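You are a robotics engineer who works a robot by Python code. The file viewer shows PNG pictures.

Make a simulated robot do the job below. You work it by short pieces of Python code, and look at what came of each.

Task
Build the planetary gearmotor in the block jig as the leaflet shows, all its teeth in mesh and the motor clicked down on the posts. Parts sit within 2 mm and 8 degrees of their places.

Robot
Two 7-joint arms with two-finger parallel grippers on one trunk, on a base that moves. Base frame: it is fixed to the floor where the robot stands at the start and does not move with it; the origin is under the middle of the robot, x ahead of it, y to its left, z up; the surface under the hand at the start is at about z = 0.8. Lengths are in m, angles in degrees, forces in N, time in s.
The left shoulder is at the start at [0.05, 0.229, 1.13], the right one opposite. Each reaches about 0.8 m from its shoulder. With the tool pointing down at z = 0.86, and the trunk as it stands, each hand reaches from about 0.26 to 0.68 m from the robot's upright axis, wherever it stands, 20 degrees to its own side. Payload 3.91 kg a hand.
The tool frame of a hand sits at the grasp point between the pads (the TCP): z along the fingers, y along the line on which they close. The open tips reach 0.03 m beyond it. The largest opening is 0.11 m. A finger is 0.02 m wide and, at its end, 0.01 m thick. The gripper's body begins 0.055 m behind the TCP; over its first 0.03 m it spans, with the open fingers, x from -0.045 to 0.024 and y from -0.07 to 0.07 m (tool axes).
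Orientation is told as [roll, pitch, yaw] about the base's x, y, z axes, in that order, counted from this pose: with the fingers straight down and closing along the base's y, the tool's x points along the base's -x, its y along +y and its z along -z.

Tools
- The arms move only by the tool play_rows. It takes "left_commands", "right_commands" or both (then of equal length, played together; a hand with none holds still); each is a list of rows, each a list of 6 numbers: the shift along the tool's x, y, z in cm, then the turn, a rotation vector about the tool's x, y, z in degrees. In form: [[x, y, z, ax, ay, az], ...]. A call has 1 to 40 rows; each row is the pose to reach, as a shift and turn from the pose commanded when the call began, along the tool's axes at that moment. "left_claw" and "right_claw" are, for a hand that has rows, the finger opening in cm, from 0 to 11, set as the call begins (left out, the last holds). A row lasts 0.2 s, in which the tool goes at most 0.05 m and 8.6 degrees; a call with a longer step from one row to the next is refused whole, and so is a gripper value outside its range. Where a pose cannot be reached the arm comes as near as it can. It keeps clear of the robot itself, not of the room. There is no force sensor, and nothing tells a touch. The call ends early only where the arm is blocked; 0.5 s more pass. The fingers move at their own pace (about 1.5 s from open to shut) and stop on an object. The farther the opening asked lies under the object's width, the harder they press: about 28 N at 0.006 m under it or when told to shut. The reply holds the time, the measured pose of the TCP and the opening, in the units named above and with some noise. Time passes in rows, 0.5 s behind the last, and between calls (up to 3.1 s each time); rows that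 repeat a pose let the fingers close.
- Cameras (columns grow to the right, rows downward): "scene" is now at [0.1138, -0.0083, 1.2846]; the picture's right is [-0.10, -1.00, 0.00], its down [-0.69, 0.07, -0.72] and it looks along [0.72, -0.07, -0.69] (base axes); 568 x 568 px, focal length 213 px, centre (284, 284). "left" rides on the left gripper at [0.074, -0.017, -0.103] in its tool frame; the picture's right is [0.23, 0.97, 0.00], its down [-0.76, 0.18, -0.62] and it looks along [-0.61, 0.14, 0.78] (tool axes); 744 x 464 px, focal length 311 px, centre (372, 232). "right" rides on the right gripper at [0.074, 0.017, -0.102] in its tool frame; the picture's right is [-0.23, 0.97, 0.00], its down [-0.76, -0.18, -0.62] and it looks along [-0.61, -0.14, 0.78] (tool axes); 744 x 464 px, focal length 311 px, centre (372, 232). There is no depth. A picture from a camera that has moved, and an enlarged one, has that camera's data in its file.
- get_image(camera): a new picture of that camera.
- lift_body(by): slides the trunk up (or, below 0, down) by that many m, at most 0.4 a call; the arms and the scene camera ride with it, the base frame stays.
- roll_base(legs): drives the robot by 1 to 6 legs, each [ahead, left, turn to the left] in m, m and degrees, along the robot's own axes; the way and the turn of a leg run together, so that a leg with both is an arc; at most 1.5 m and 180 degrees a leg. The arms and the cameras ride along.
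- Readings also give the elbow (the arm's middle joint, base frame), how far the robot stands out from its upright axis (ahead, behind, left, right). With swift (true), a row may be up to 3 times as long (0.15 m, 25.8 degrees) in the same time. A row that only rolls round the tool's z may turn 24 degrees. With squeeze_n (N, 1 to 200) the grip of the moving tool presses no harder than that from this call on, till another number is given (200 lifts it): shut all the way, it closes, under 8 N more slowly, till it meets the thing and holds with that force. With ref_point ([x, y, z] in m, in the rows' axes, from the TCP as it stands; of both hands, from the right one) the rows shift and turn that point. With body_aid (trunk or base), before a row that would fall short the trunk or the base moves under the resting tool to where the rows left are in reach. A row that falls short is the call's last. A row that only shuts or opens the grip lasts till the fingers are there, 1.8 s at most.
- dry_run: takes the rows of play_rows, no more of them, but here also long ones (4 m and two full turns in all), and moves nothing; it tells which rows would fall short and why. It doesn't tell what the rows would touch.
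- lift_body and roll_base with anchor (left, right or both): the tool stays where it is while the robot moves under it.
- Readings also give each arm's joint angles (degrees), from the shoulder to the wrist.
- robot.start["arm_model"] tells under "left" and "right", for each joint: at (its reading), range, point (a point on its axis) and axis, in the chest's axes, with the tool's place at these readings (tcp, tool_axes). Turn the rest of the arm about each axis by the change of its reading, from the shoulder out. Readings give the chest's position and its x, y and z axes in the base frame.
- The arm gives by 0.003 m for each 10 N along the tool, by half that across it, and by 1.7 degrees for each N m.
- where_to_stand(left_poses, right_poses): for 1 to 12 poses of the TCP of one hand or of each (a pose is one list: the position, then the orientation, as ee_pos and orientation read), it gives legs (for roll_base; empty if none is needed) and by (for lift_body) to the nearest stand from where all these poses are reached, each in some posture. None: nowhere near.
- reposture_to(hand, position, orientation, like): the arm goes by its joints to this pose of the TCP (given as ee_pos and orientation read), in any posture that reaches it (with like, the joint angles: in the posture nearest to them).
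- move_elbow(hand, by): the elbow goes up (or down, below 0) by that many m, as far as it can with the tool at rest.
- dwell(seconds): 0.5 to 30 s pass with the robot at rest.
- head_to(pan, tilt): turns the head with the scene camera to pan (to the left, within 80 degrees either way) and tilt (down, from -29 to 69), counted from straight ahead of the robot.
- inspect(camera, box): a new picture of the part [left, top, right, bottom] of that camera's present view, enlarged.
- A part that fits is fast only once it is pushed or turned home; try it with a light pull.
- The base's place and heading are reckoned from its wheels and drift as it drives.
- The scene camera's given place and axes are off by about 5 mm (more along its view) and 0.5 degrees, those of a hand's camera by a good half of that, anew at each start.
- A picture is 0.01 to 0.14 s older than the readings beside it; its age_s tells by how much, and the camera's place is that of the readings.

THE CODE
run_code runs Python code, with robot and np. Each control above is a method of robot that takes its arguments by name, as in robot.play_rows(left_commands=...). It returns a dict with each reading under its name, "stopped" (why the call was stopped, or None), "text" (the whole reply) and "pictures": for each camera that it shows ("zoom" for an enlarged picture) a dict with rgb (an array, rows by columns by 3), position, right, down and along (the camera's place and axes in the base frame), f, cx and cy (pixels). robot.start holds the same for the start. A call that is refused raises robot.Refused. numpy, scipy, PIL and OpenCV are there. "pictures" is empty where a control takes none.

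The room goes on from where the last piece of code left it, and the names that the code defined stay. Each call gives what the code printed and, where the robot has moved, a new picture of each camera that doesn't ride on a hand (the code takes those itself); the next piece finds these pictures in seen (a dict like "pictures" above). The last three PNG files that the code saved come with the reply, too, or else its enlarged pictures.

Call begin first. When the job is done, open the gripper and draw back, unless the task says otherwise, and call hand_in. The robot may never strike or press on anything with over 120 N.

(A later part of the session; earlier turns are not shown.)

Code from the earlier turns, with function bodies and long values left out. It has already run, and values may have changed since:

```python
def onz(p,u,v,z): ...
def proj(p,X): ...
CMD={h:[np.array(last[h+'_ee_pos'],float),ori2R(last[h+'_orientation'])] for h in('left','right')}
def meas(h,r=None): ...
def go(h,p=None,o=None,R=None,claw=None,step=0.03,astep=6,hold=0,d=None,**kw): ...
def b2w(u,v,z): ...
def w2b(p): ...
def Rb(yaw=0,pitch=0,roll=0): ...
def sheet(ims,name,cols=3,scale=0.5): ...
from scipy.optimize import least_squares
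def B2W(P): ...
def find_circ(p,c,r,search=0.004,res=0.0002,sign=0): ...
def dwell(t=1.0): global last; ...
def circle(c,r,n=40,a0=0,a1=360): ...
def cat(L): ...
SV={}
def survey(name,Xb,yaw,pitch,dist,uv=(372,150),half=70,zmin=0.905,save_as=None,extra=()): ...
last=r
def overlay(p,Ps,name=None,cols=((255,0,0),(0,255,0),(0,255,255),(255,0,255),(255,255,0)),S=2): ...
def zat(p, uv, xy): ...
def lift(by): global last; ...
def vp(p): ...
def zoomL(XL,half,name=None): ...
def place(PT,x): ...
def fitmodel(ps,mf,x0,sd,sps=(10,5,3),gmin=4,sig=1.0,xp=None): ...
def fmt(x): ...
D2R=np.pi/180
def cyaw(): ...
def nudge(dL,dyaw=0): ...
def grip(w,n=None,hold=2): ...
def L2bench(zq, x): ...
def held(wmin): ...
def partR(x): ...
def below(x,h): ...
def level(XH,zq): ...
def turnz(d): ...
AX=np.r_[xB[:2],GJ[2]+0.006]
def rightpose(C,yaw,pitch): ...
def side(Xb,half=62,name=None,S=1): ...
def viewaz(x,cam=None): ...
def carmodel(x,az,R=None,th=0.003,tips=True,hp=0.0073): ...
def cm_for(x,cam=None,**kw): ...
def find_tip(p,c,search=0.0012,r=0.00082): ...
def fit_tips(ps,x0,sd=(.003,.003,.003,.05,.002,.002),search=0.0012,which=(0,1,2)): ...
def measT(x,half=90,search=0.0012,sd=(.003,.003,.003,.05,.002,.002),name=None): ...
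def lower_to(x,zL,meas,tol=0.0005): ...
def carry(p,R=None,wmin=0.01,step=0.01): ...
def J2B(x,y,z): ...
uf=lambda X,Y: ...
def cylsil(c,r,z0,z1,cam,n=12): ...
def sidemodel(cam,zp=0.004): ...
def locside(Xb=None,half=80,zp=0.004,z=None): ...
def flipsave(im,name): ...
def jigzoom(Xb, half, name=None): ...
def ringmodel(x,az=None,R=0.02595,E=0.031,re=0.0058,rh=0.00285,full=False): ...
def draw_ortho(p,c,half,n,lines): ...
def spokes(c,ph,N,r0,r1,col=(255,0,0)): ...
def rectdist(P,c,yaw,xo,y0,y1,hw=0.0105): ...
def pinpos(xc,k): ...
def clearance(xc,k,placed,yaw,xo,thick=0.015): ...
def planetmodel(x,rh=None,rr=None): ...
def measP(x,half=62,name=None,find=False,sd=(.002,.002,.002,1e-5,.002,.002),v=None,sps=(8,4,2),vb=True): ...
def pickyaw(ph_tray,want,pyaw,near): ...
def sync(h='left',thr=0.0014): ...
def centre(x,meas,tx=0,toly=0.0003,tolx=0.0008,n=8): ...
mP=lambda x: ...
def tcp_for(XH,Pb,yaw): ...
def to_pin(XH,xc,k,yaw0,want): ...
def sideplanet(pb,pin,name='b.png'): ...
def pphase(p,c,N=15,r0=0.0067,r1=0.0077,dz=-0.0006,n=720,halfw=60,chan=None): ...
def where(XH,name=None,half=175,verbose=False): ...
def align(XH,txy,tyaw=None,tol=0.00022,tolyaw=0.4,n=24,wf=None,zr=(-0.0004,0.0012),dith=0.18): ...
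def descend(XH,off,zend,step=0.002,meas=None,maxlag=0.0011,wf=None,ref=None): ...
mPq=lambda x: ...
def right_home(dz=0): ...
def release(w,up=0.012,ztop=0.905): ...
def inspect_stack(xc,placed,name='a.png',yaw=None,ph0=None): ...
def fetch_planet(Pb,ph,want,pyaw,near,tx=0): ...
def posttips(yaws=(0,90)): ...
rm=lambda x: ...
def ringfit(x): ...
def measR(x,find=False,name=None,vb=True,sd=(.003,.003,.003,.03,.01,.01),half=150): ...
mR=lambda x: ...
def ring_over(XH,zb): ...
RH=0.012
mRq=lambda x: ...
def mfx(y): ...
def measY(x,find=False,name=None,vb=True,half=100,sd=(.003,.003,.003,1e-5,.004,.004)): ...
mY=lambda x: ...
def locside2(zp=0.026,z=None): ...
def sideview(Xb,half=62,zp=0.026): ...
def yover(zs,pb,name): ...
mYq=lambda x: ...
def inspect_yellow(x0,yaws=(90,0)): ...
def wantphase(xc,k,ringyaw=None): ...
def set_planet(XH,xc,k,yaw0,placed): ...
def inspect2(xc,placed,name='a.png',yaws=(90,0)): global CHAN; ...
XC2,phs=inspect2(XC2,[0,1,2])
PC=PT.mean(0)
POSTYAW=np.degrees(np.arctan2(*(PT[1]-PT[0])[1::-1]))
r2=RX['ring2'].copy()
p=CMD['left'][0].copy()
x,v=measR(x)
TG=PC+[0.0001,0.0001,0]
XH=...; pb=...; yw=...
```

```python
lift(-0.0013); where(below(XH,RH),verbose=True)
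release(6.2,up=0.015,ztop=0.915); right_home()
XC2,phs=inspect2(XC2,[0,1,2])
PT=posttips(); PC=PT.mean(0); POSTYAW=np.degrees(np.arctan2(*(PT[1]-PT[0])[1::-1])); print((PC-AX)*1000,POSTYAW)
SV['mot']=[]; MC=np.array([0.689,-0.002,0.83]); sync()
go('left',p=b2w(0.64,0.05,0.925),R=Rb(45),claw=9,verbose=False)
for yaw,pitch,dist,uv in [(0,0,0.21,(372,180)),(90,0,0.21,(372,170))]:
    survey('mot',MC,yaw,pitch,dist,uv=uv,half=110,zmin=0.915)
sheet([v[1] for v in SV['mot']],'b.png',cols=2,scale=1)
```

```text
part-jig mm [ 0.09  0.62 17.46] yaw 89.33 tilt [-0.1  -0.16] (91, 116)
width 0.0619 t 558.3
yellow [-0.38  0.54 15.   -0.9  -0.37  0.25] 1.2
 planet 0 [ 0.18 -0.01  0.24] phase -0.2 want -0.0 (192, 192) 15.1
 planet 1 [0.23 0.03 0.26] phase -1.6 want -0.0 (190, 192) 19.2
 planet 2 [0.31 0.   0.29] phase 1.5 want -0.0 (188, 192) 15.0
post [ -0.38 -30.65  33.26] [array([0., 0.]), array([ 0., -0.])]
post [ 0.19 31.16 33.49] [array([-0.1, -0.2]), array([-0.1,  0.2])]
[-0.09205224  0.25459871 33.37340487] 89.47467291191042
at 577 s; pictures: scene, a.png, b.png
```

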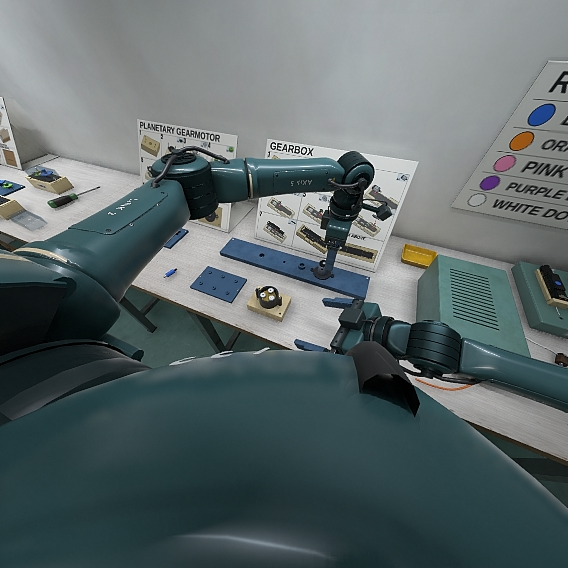

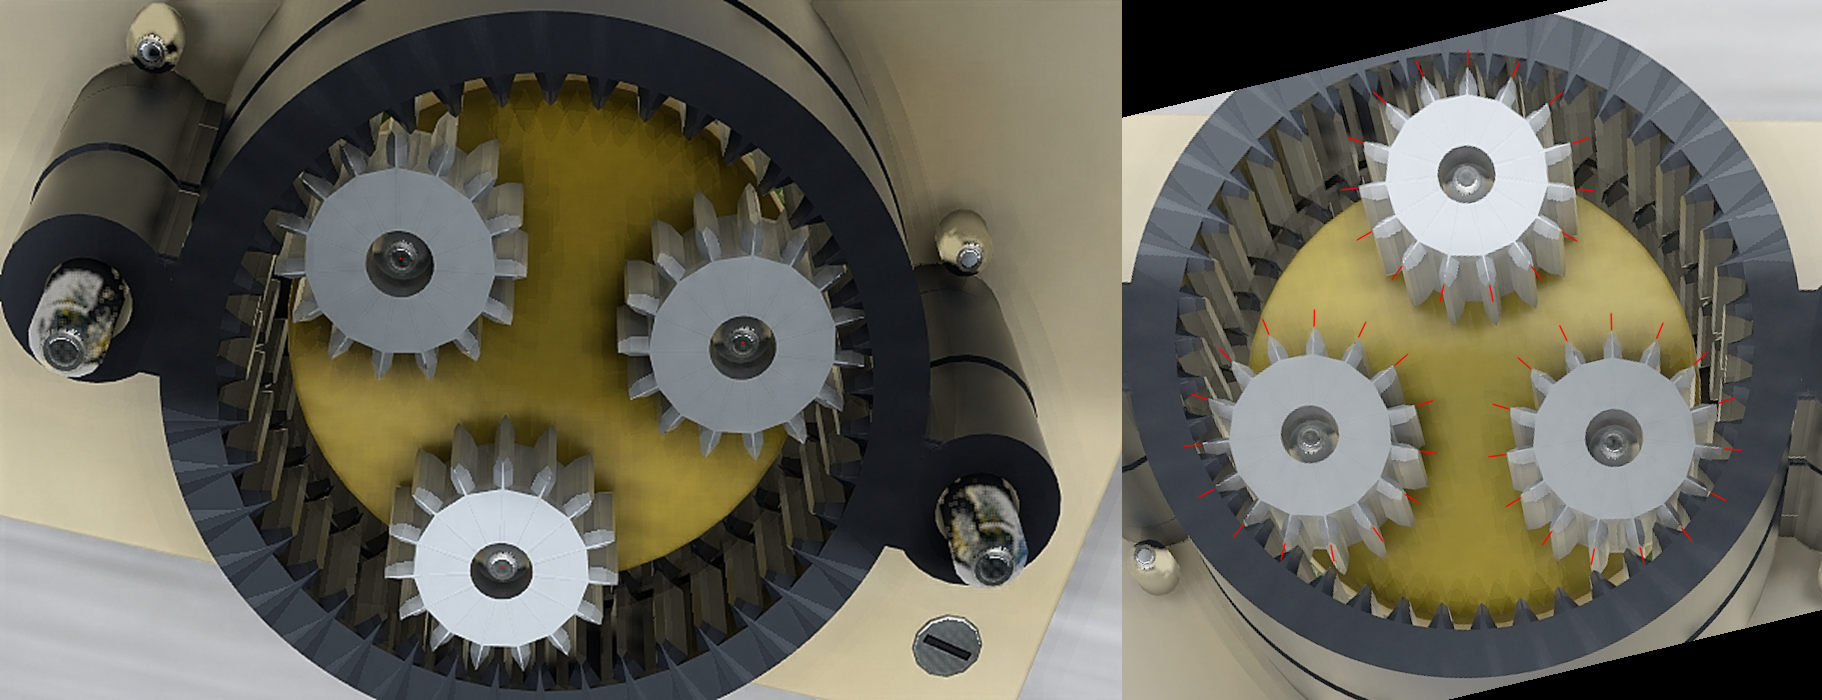

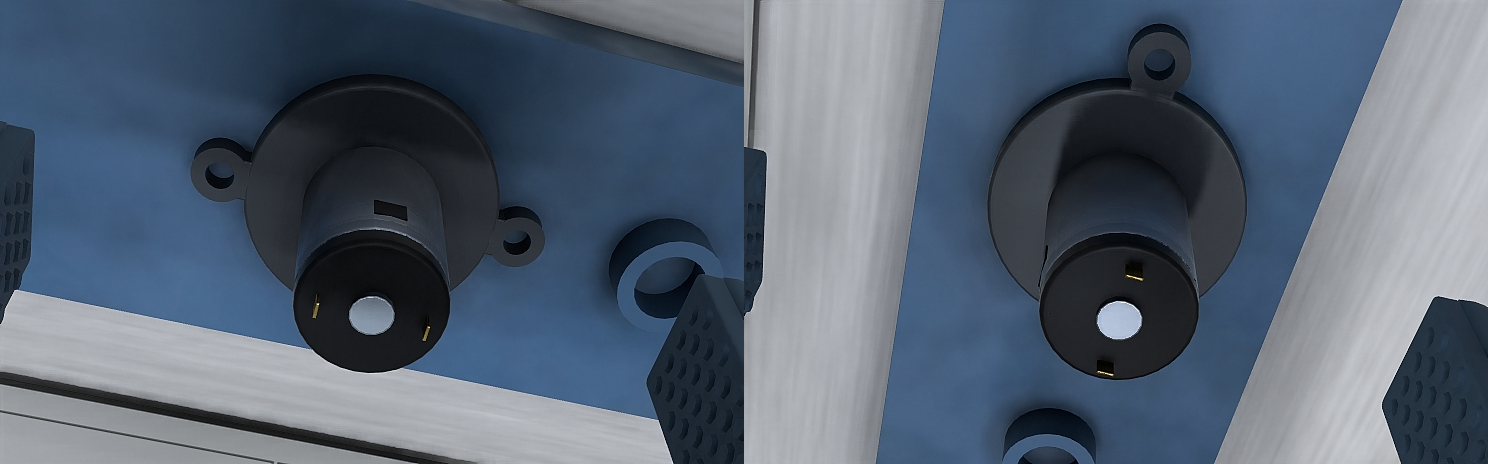

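```python
m0,m1=[v[1] for v in SV['mot']]
zz=least_squares(lambda h:np.linalg.norm(onz(m0,220,175,h[0])-onz(m0,516,241,h[0]))*1000-62,[0.82],x_scale=1e-3).x[0]
A,B_=w2b(onz(m0,220,175,zz)),w2b(onz(m0,516,241,zz)); xm=np.r_[(A+B_)/2,np.arctan2(B_[1]-A[1],B_[0]-A[0]),0,0]; print(fmt(xm))
print(zat(m0,(371,315),xm[:2]))
def motmodel(x,g,az,both=True):
    rh,re,R,th,rb,hb,rc,hc=g
    L=[circle((-0.031,0,0),rh,30),circle((-0.031,0,0),re,20,70,290),circle((0,0,hb),rb,30),circle((0,0,hc),rc,30,az-70,az+70)]
    if both: L+=[circle((0.031,0,0),rh,30),circle((0.031,0,0),re,20,-110,110),circle((0,0,-th),R,40,az+125,az+235)]
    else: L+=[circle((0,0,-th),R,20,az+105,az+160),circle((0,0,-th),R,20,az+200,az+255)]
    return place(cat(L),x)
hb=zat(m0,(371,315),xm[:2])[0]-zz; az=viewaz(xm,m0)
y,q=fitmodel(m0,lambda y:motmodel(y[:6],y[6:],az),np.r_[xm,.00286,.00578,.026,.0038,.0038,hb,.0135,hb-0.0015],[.001,.001,.001,.01,.0005,.0005]+[.0005,.0005,.0001,.001,.001,.001,.001,.001],sps=(5,3,2),gmin=2); print(fmt(y),q)
MG=y[6:].copy(); XM=y[:6].copy()
az1=viewaz(XM,m1); x1,q=fitmodel(m1,lambda y:motmodel(y,MG,az1,False),XM,[.002,.002,.002,.01,.001,.001],sps=(10,5,3),gmin=2); print(fmt(x1),q)
overlay(m0,[motmodel(XM,MG,az)[0]],'a.png'); overlay(m1,[motmodel(x1,MG,az1,False)[0]],'b.png');
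```

```text
[689.45  -2.   819.27  89.65   0.     0.  ]
(np.float64(0.8591657858336201), np.float64(5.688069691037968e-05))
[689.11  -1.95 820.4   89.46  -0.02  -0.01   2.85   5.79  26.01   4.81   3.93  39.48  13.5   37.66] (198, 200)
[688.58  -1.16 821.36  89.34  -0.03  -0.  ] (140, 150)
at 577 s; pictures: a.png, b.png
```

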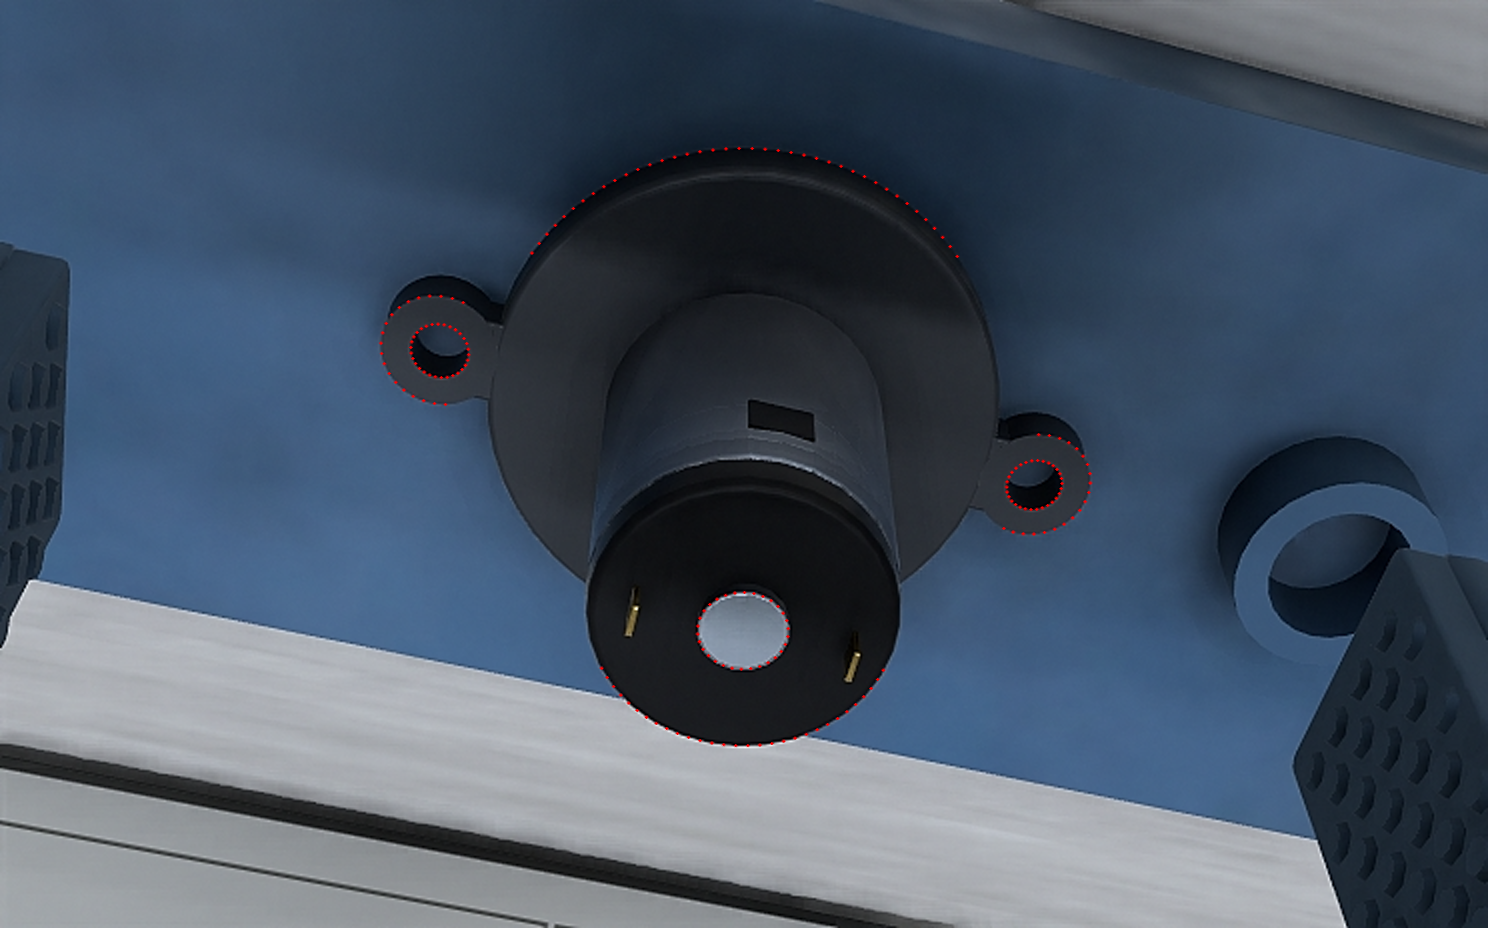

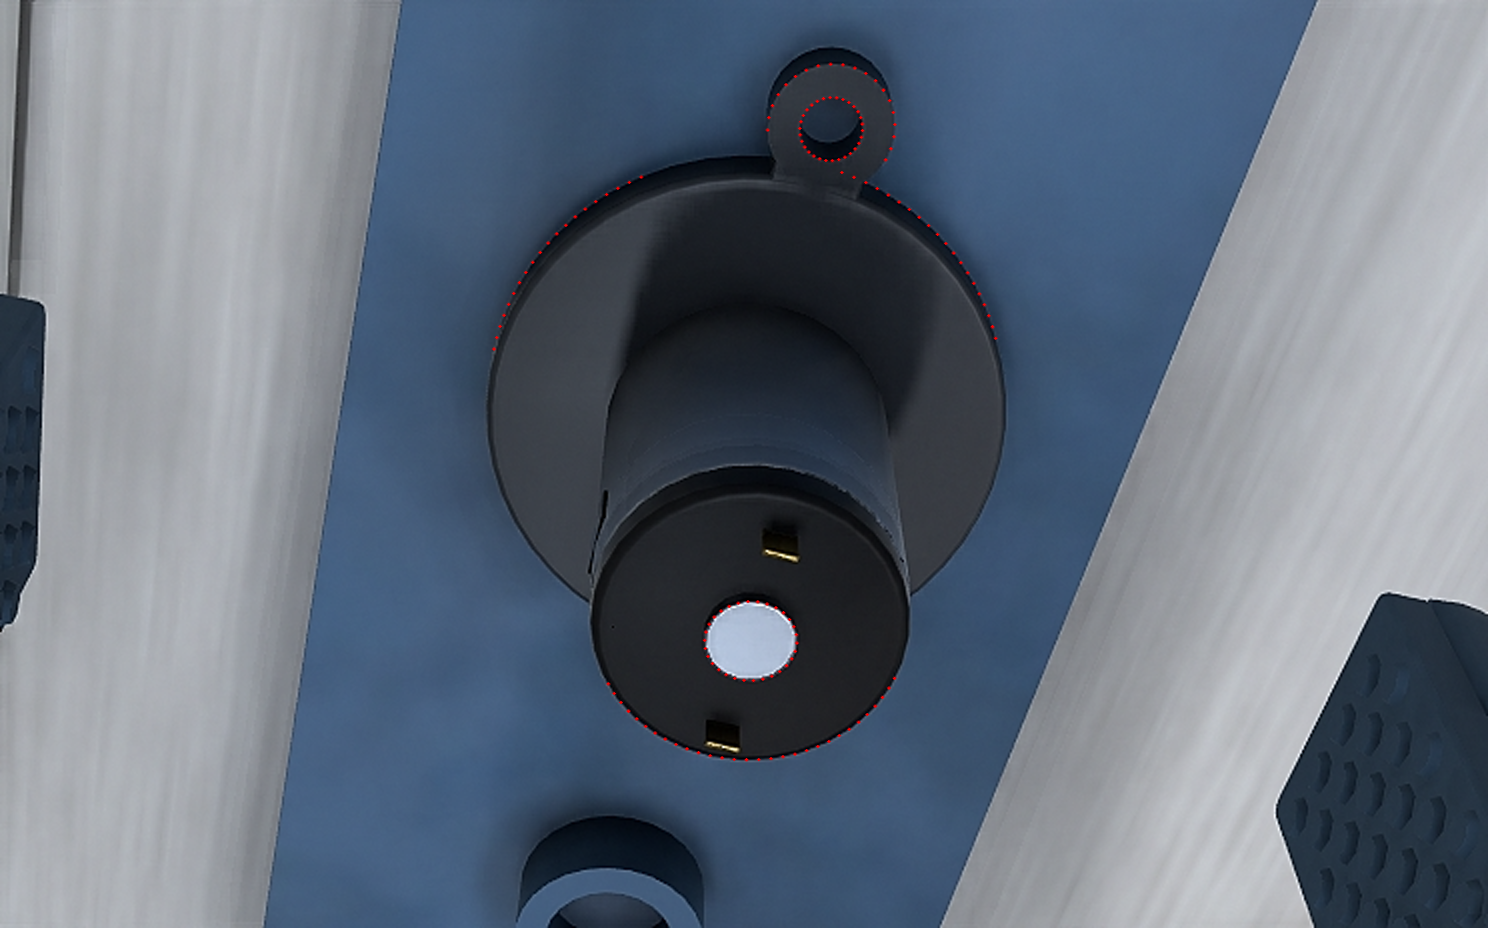

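```python
def mm_for(x):
    az=viewaz(x); return lambda y:motmodel(y,MG,az,False)
def measM(x,find=False,name=None,vb=True,sd=(.003,.003,.003,.03,.004,.004),half=165):
    v=vp(zoomL(np.array(x[:3])+[-0.002,0,0.006],half)); x=np.array(x,float)
    if find:
        F=(np.array([[-0.031,0,0],[0,0,MG[5]]]),np.zeros((2,3))); E=w2b(place(F,x)[0])
        U=[proj(v,B2W(find_circ(v,E[0],0.00578,0.004,0.00015))),proj(v,B2W(find_circ(v,E[1],0.00393,0.004,0.00015,sign=-1)))]
        x0=x.copy(); x=least_squares(lambda y:np.r_[(proj(v,place(F,y)[0])-U).ravel(),(y-x0)/[.005,.005,.002,.05,.001,.001]],x0,x_scale=1e-3).x
    x,q=fitmodel(v,mm_for(x),x,sd,sps=(5,3,2) if find else (3,2),gmin=1.5)
    if vb: print('M',fmt(x),q)
    if name: overlay(v,[mm_for(x)(x)[0]],name)
    return x,v
sync(); go('left',p=b2w(0.6888,-0.0016,0.90),R=Rb(89.4),claw=4.4,hold=3,verbose=False); sync()
x,v=measM(np.r_[0,0,0.821-meas('left')[0][2],0,0,0],find=True)
nudge([x[0],x[1],x[2]+0.045]); x,v=measM(np.r_[0,0,-0.045,0,0,0],find=True)
mM=lambda x:measM(x,find=True,vb=False)
x=centre(x,mM,toly=0.0004); x=lower_to(x,-0.032,mM,tol=0.0007); x,v=measM(x,name='a.png')
```

```text
M [ -1.34   0.23 -80.47  -0.13   0.08  -0.04] (141, 150)
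M [  1.31   0.49 -44.74  -0.16  -0.1   -0.05] (143, 150)
M [ -0.78   0.38 -31.6   -0.21  -0.09   0.02] (133, 150)
at 582 s; pictures: scene, a.png
```

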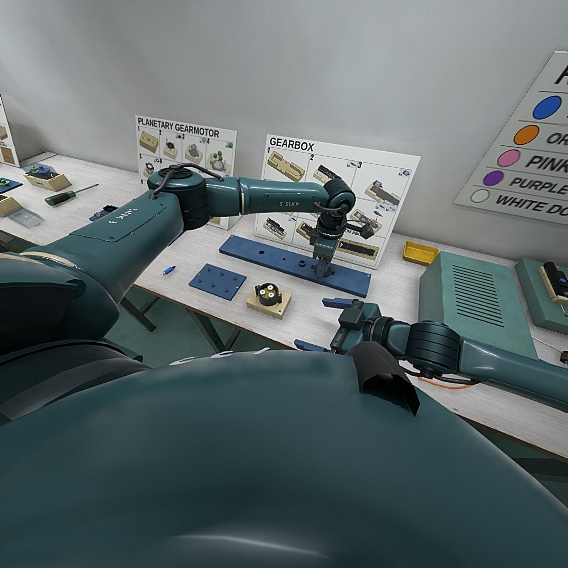

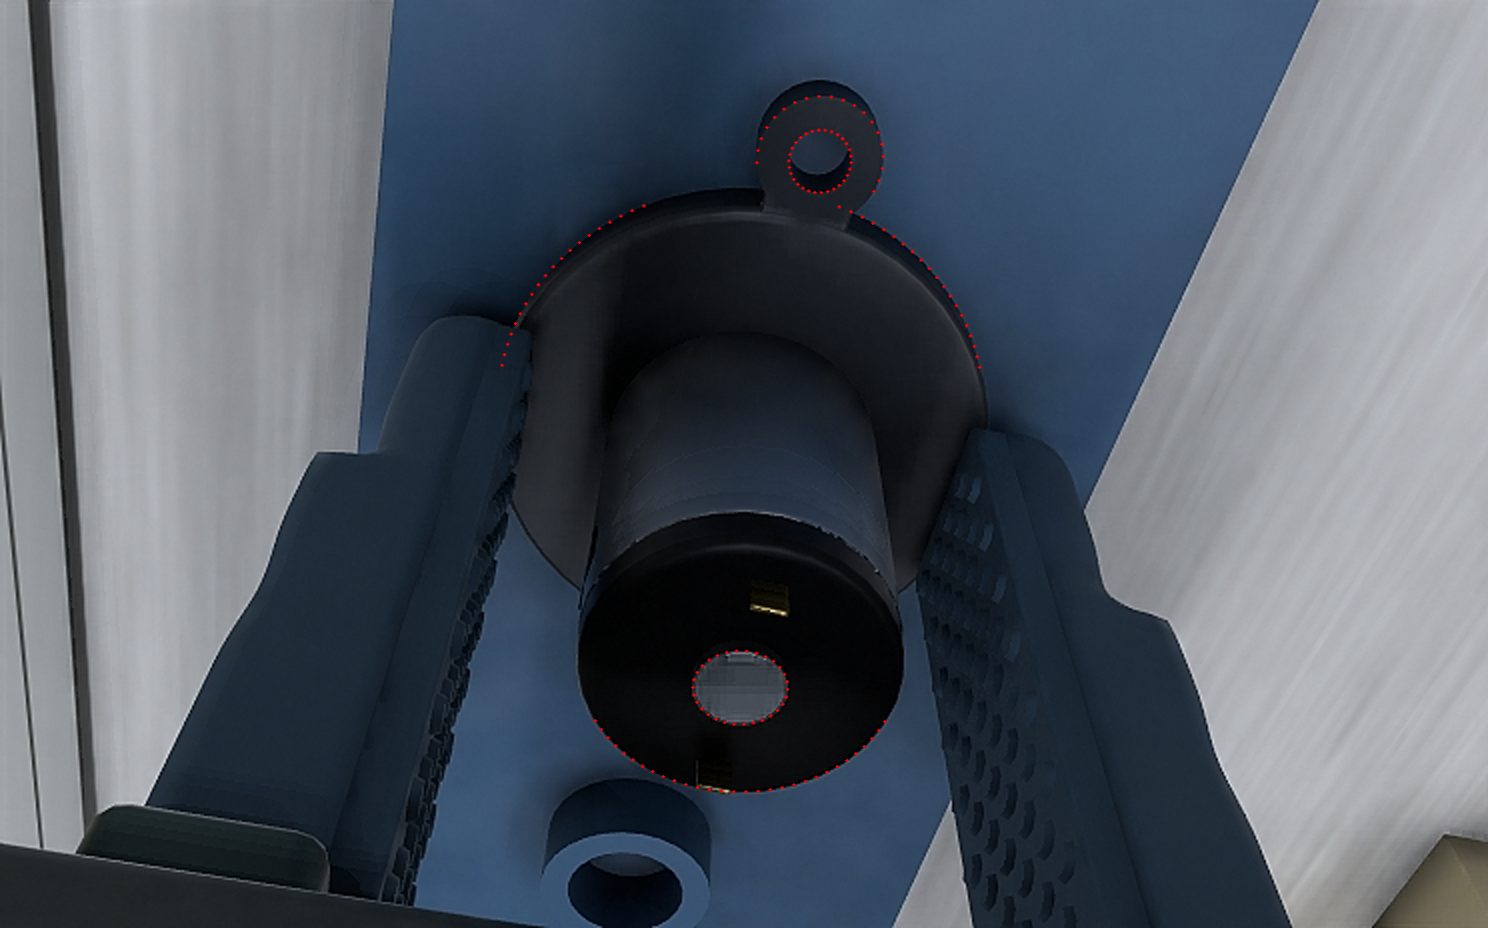

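```python
grip(3.3); grip(0,25,hold=4); x,v=measM(x); lift(0.005); x,v=measM(x); lift(0.015); held(0.024); x,v=measM(x)
sync(); p=CMD['left'][0].copy(); p[2]=0.93; carry(p,wmin=0.024); carry(b2w(0.64,0.08,0.94),wmin=0.024); x,v=measM(x)
carry(b2w(AX[0],AX[1],0.96),Rb(POSTYAW-np.degrees(x[3])),wmin=0.024); right_home()
XH,v=measM(x,name='b.png'); pb,yw,zq=where(XH,verbose=True)
zs=sideview(pb-[0,0,0.008],50)
flipsave(overlay(zs,[B2W(cat([circle(pb-[0,0,0.005],0.026,40),circle(pb-[0,0,0.014],0.007,24)])[0])]),'a.png')
```

```text
width 0.0325 t 583.4
width 0.0273 t 585.0
M [ -0.74  -0.01 -31.52  -0.14  -0.05   0.  ] (135, 150)
M [ -0.7    0.05 -31.61  -0.06   0.04   0.03] (126, 150)
M [ -0.72  -0.01 -31.56  -0.14  -0.05   0.02] (134, 150)
M [ -0.71  -0.02 -31.49  -0.12  -0.03  -0.05] (137, 150)
M [ -0.74  -0.01 -31.44  -0.16  -0.03  -0.05] (138, 150)
part-jig mm [  0.1   -0.88 103.11] yaw 89.37 tilt [-0.03 -0.18] (104, 108)
side loc [ 3.3  1.8 -0. ] (140, 202)
at 594 s; pictures: scene, b.png, a.png
```

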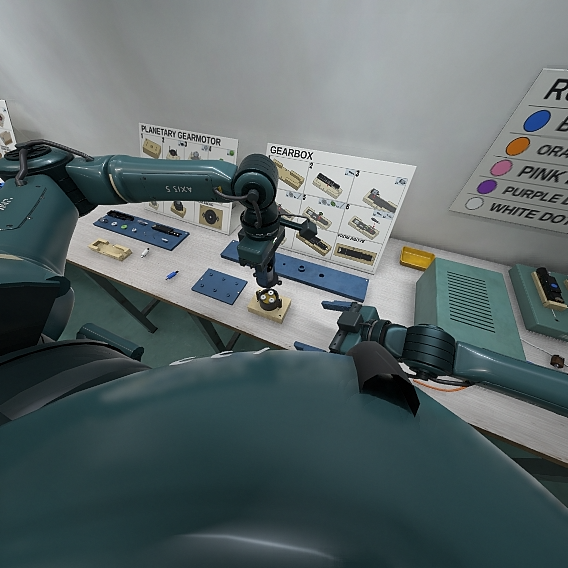

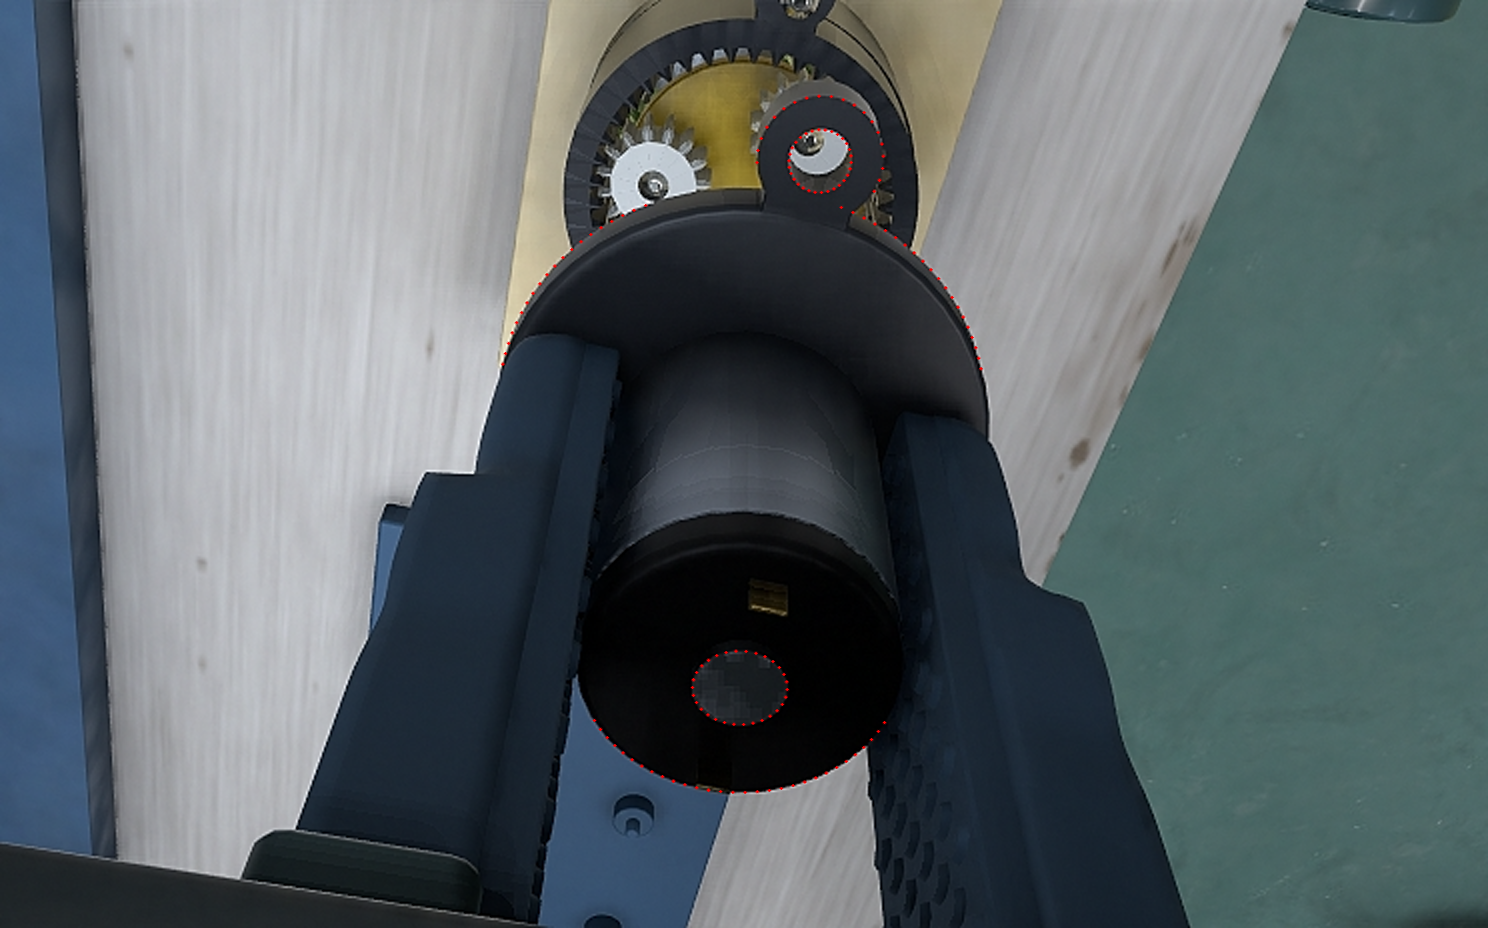

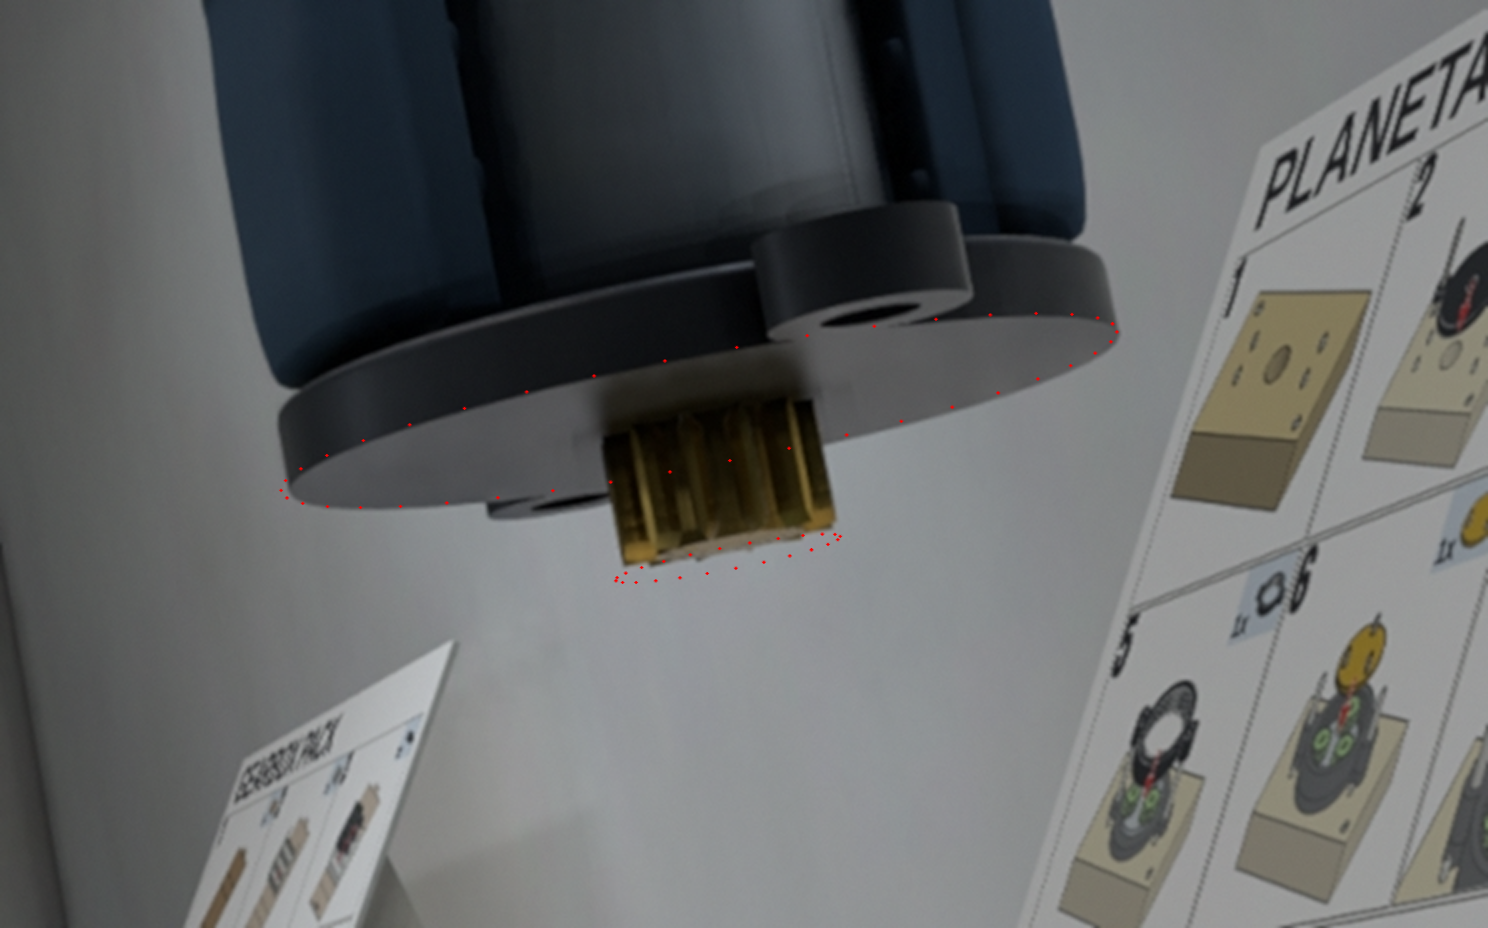

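```python
FT=0.005; TG=PC+[0,0.00008,0]; sync()
carry(tcp_for(XH,np.r_[TG[:2],PC[2]+FT+0.003],cyaw()),wmin=0.024); right_home()
XH,v=measM(XH)
pb,yw,zq=align(below(XH,FT),TG,POSTYAW,tolyaw=0.3,tol=0.0002)
mMq=lambda x:measM(x,vb=False)
XH,pb,yw,zq=descend(XH,FT,AX[2]+0.0238,step=0.0015,meas=mMq,ref=PC,maxlag=0.0014)
measM(XH,name='a.png'); side(AX+[0,0,0.022],60,'b.png',S=2);
```

```text
M [ -0.74   0.01 -31.53  -0.13  -0.02   0.05] (130, 150)
align [np.float64(1.71), np.float64(0.3), np.float64(0.32), np.float64(0.27), np.float64(1.09), np.float64(1.15), np.float64(0.64), np.float64(0.72), np.float64(0.63), np.float64(0.75), np.float64(0.62), np.float64(0.67), np.float64(0.41), np.float64(0.32), np.float64(0.34), np.float64(0.36), np.float64(0.33)] left [-0.24  0.22] yaw 89.4 z 37.42
  down [-0.14  0.44 36.93] 89.3 in hand [ -0.75  -0.03 -31.51  -0.21  -0.07   0.06]
  down [-0.21  0.36 34.59] 89.4 in hand [ -0.75  -0.03 -31.52  -0.16  -0.08   0.06]
  down [-0.23  0.42 33.19] 89.3 in hand [ -0.74  -0.04 -31.54  -0.22  -0.1    0.06]
  down [-0.63  0.21 32.31] 89.3 in hand [ -0.75  -0.04 -31.52  -0.25  -0.09   0.06]
  down [-0.48  0.21 30.54] 89.3 in hand [ -0.74  -0.04 -31.53  -0.2   -0.1    0.06]
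  down [-0.5   0.24 29.02] 89.3 in hand [ -0.74  -0.05 -31.52  -0.23  -0.11   0.04]
  down [-0.36  0.26 27.79] 89.2 in hand [ -0.75  -0.05 -31.5   -0.25  -0.11   0.04]
  down [-0.24  0.33 26.06] 89.2 in hand [ -0.74  -0.08 -31.49  -0.27  -0.15   0.01]
  down [-0.07  0.1  24.72] 88.9 in hand [ -0.88  -0.26 -31.45  -0.66  -0.41   0.17]
  down [ 0.02  0.23 23.87] 88.8 in hand [ -0.84  -0.34 -31.49  -0.74  -0.54   0.18]
M [ -0.82  -0.36 -31.51  -0.78  -0.58   0.17] (117, 150)
at 608 s; pictures: scene, a.png, b.png
```

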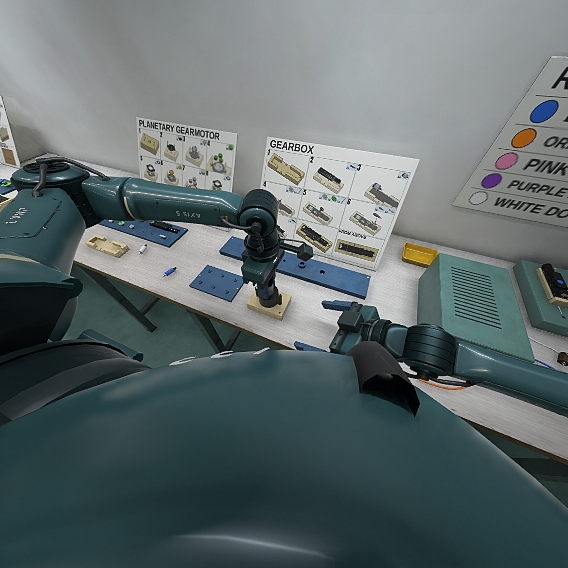

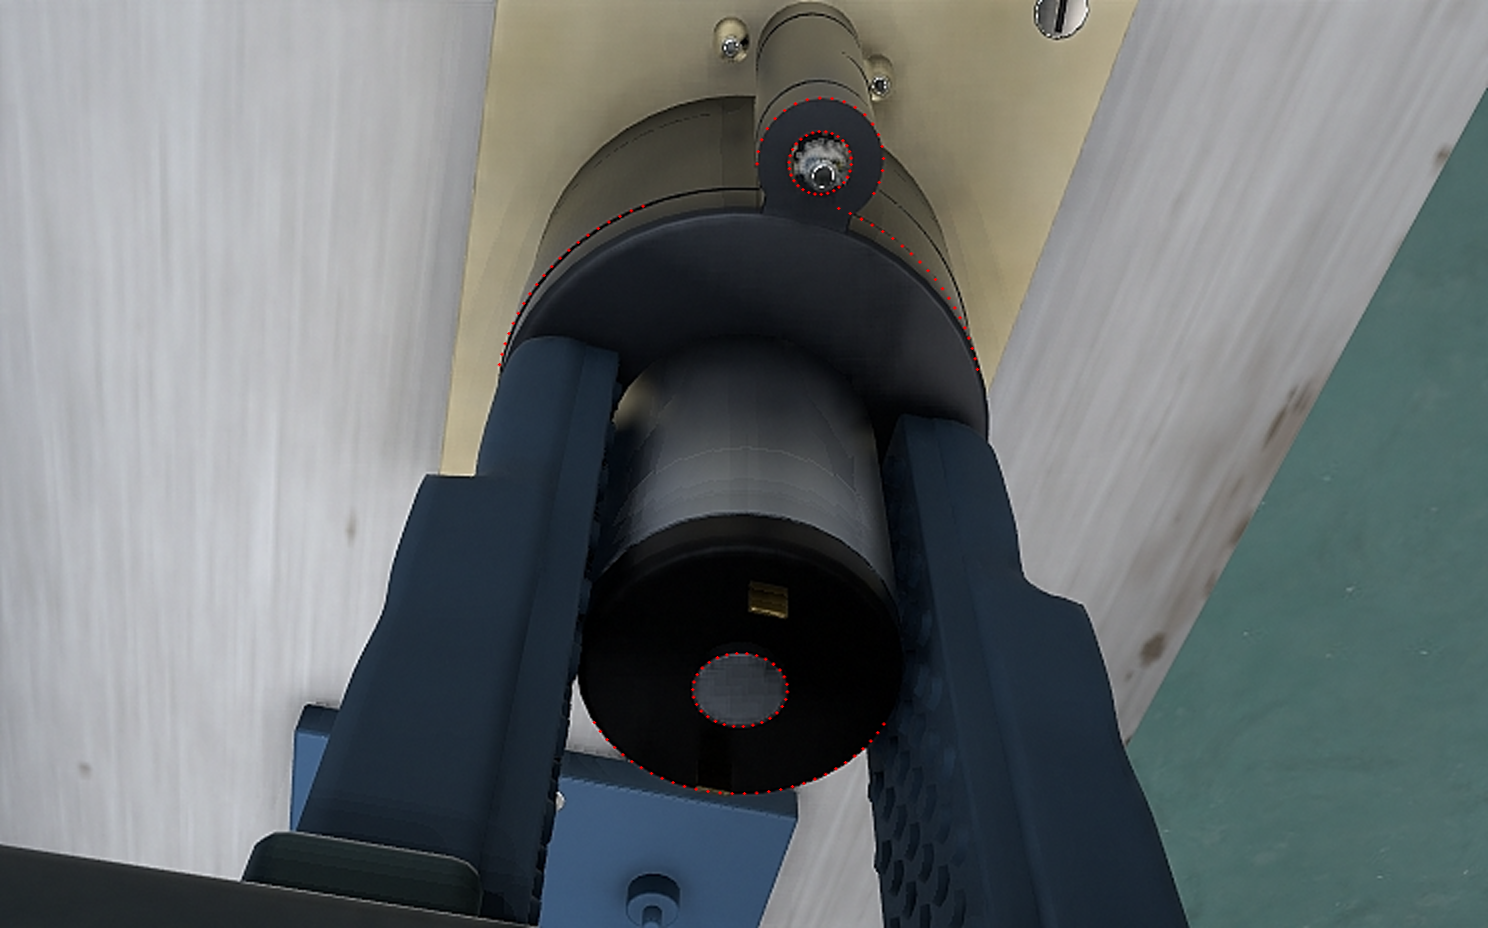

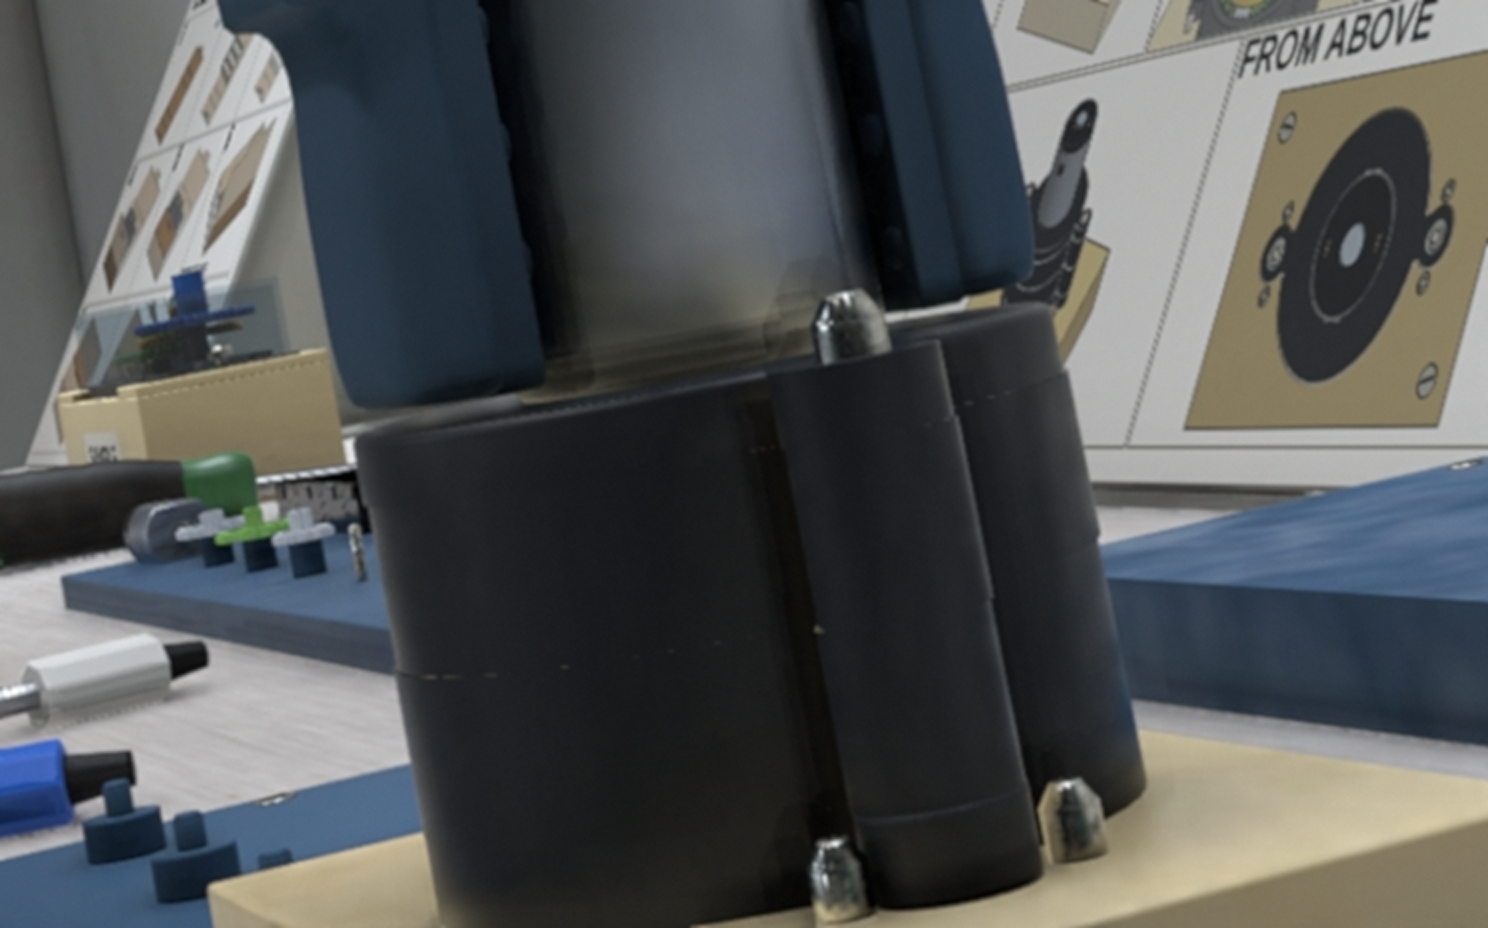

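```python
XH0=np.array([-0.00074,-0.00004,-0.03152,-0.2*D2R,-0.08*D2R,0.05*D2R]); tot=0
for i in range(4):
    r=lift(-0.002); tot+=0.002
    xh,v=measM(XH0,vb=False); pb,yw,zq=where(below(XH0,FT)); print(tot,((pb-AX)*1000).round(2),fmt(xh),last['left_ee_pos'],last['chest position'][2],last['trunk travel left (down, up)'])
    if r['stopped']: break
dwell(1.0); side(AX+[0,0,0.018],66,'a.png',S=2)
lift(tot-0.001); pb,yw,zq=where(below(XH0,FT)); print(((pb-AX)*1000).round(2))
```

```text
0.002 [-0.39  0.57 23.86] [ -0.93  -0.3  -31.39  -0.68  -0.44   0.19] [0.5427, -0.0357, 0.8928] 1.1419 [-0.361, 0.142]
0.004 [-0.39  0.34 24.19] [ -0.87  -0.3  -31.42  -0.7   -0.45   0.13] [0.5426, -0.0359, 0.8932] 1.1423 [-0.359, 0.144]
0.006 [-0.38  0.33 24.22] [ -0.87  -0.3  -31.42  -0.67  -0.45   0.12] [0.5426, -0.0359, 0.8932] 1.138 [-0.357, 0.146]
0.008 [-0.31  0.29 24.2 ] [ -0.81  -0.27 -31.43  -0.75  -0.38   0.09] [0.5425, -0.0359, 0.8932] 1.1356 [-0.355, 0.148]
[-0.23  0.25 24.22]
at 612 s; pictures: scene, a.png
```

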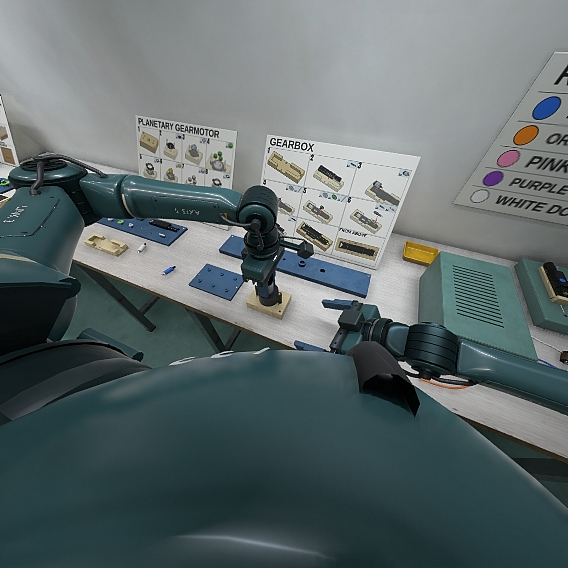

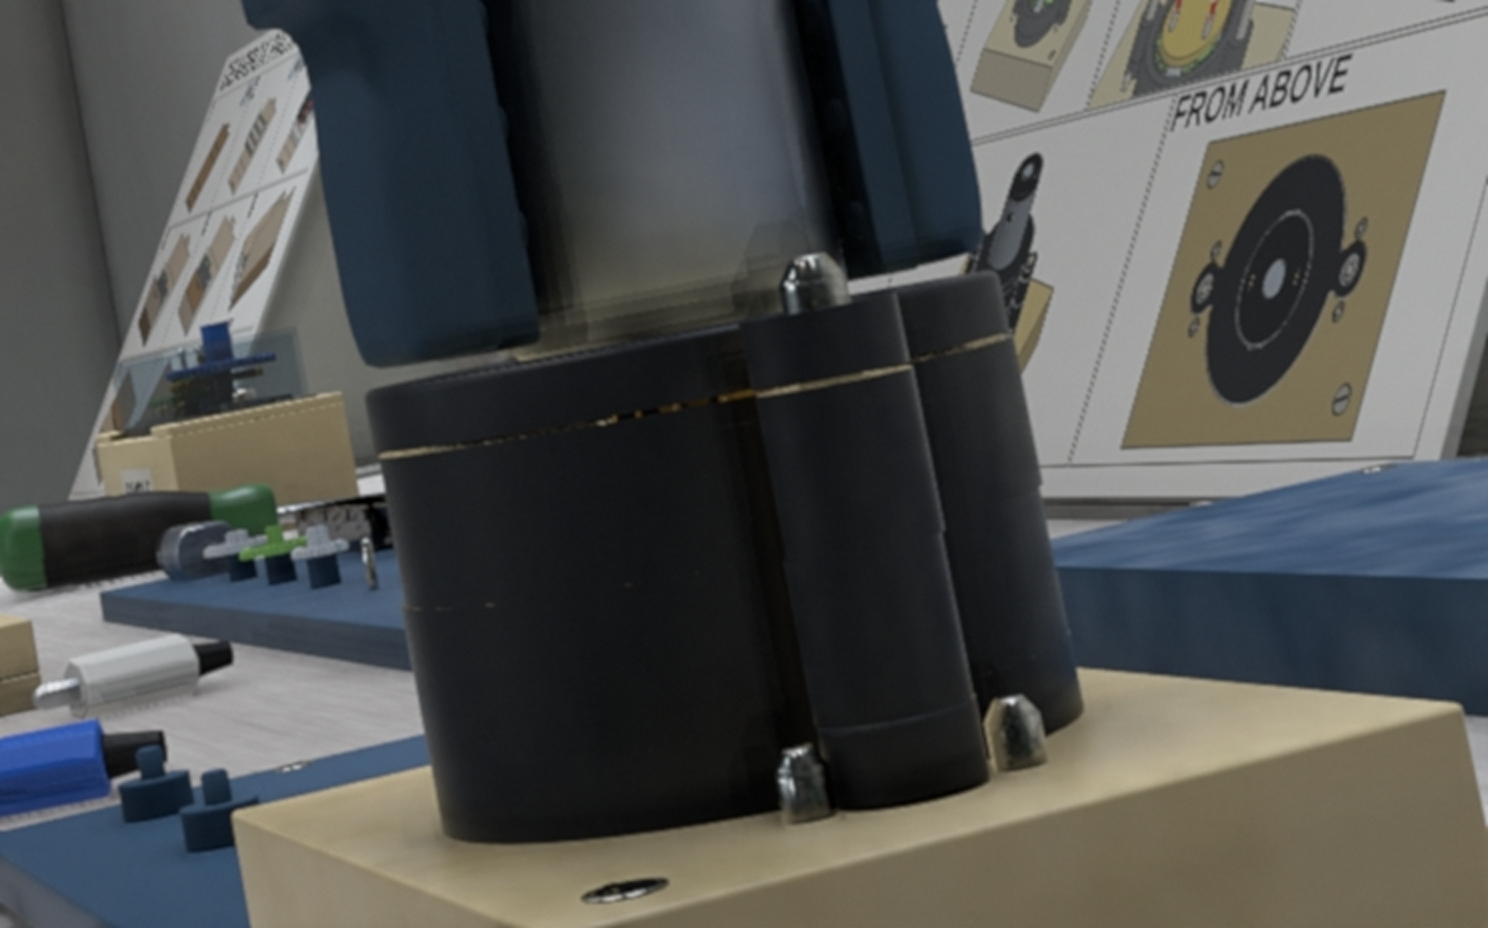

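```python
lift(0.0028); pb,yw,zq=where(below(XH0,FT)); print(((pb-AX)*1000).round(2))
if pb[2]-AX[2]<0.0252:
    lift(0.001); pb,yw,zq=where(below(XH0,FT)); print(((pb-AX)*1000).round(2))
side(AX+[0,0,0.018],66,'a.png',S=2);
```

```text
[-0.31  0.37 24.33]
[-0.25  0.42 26.07]
at 614 s; pictures: scene, a.png
```

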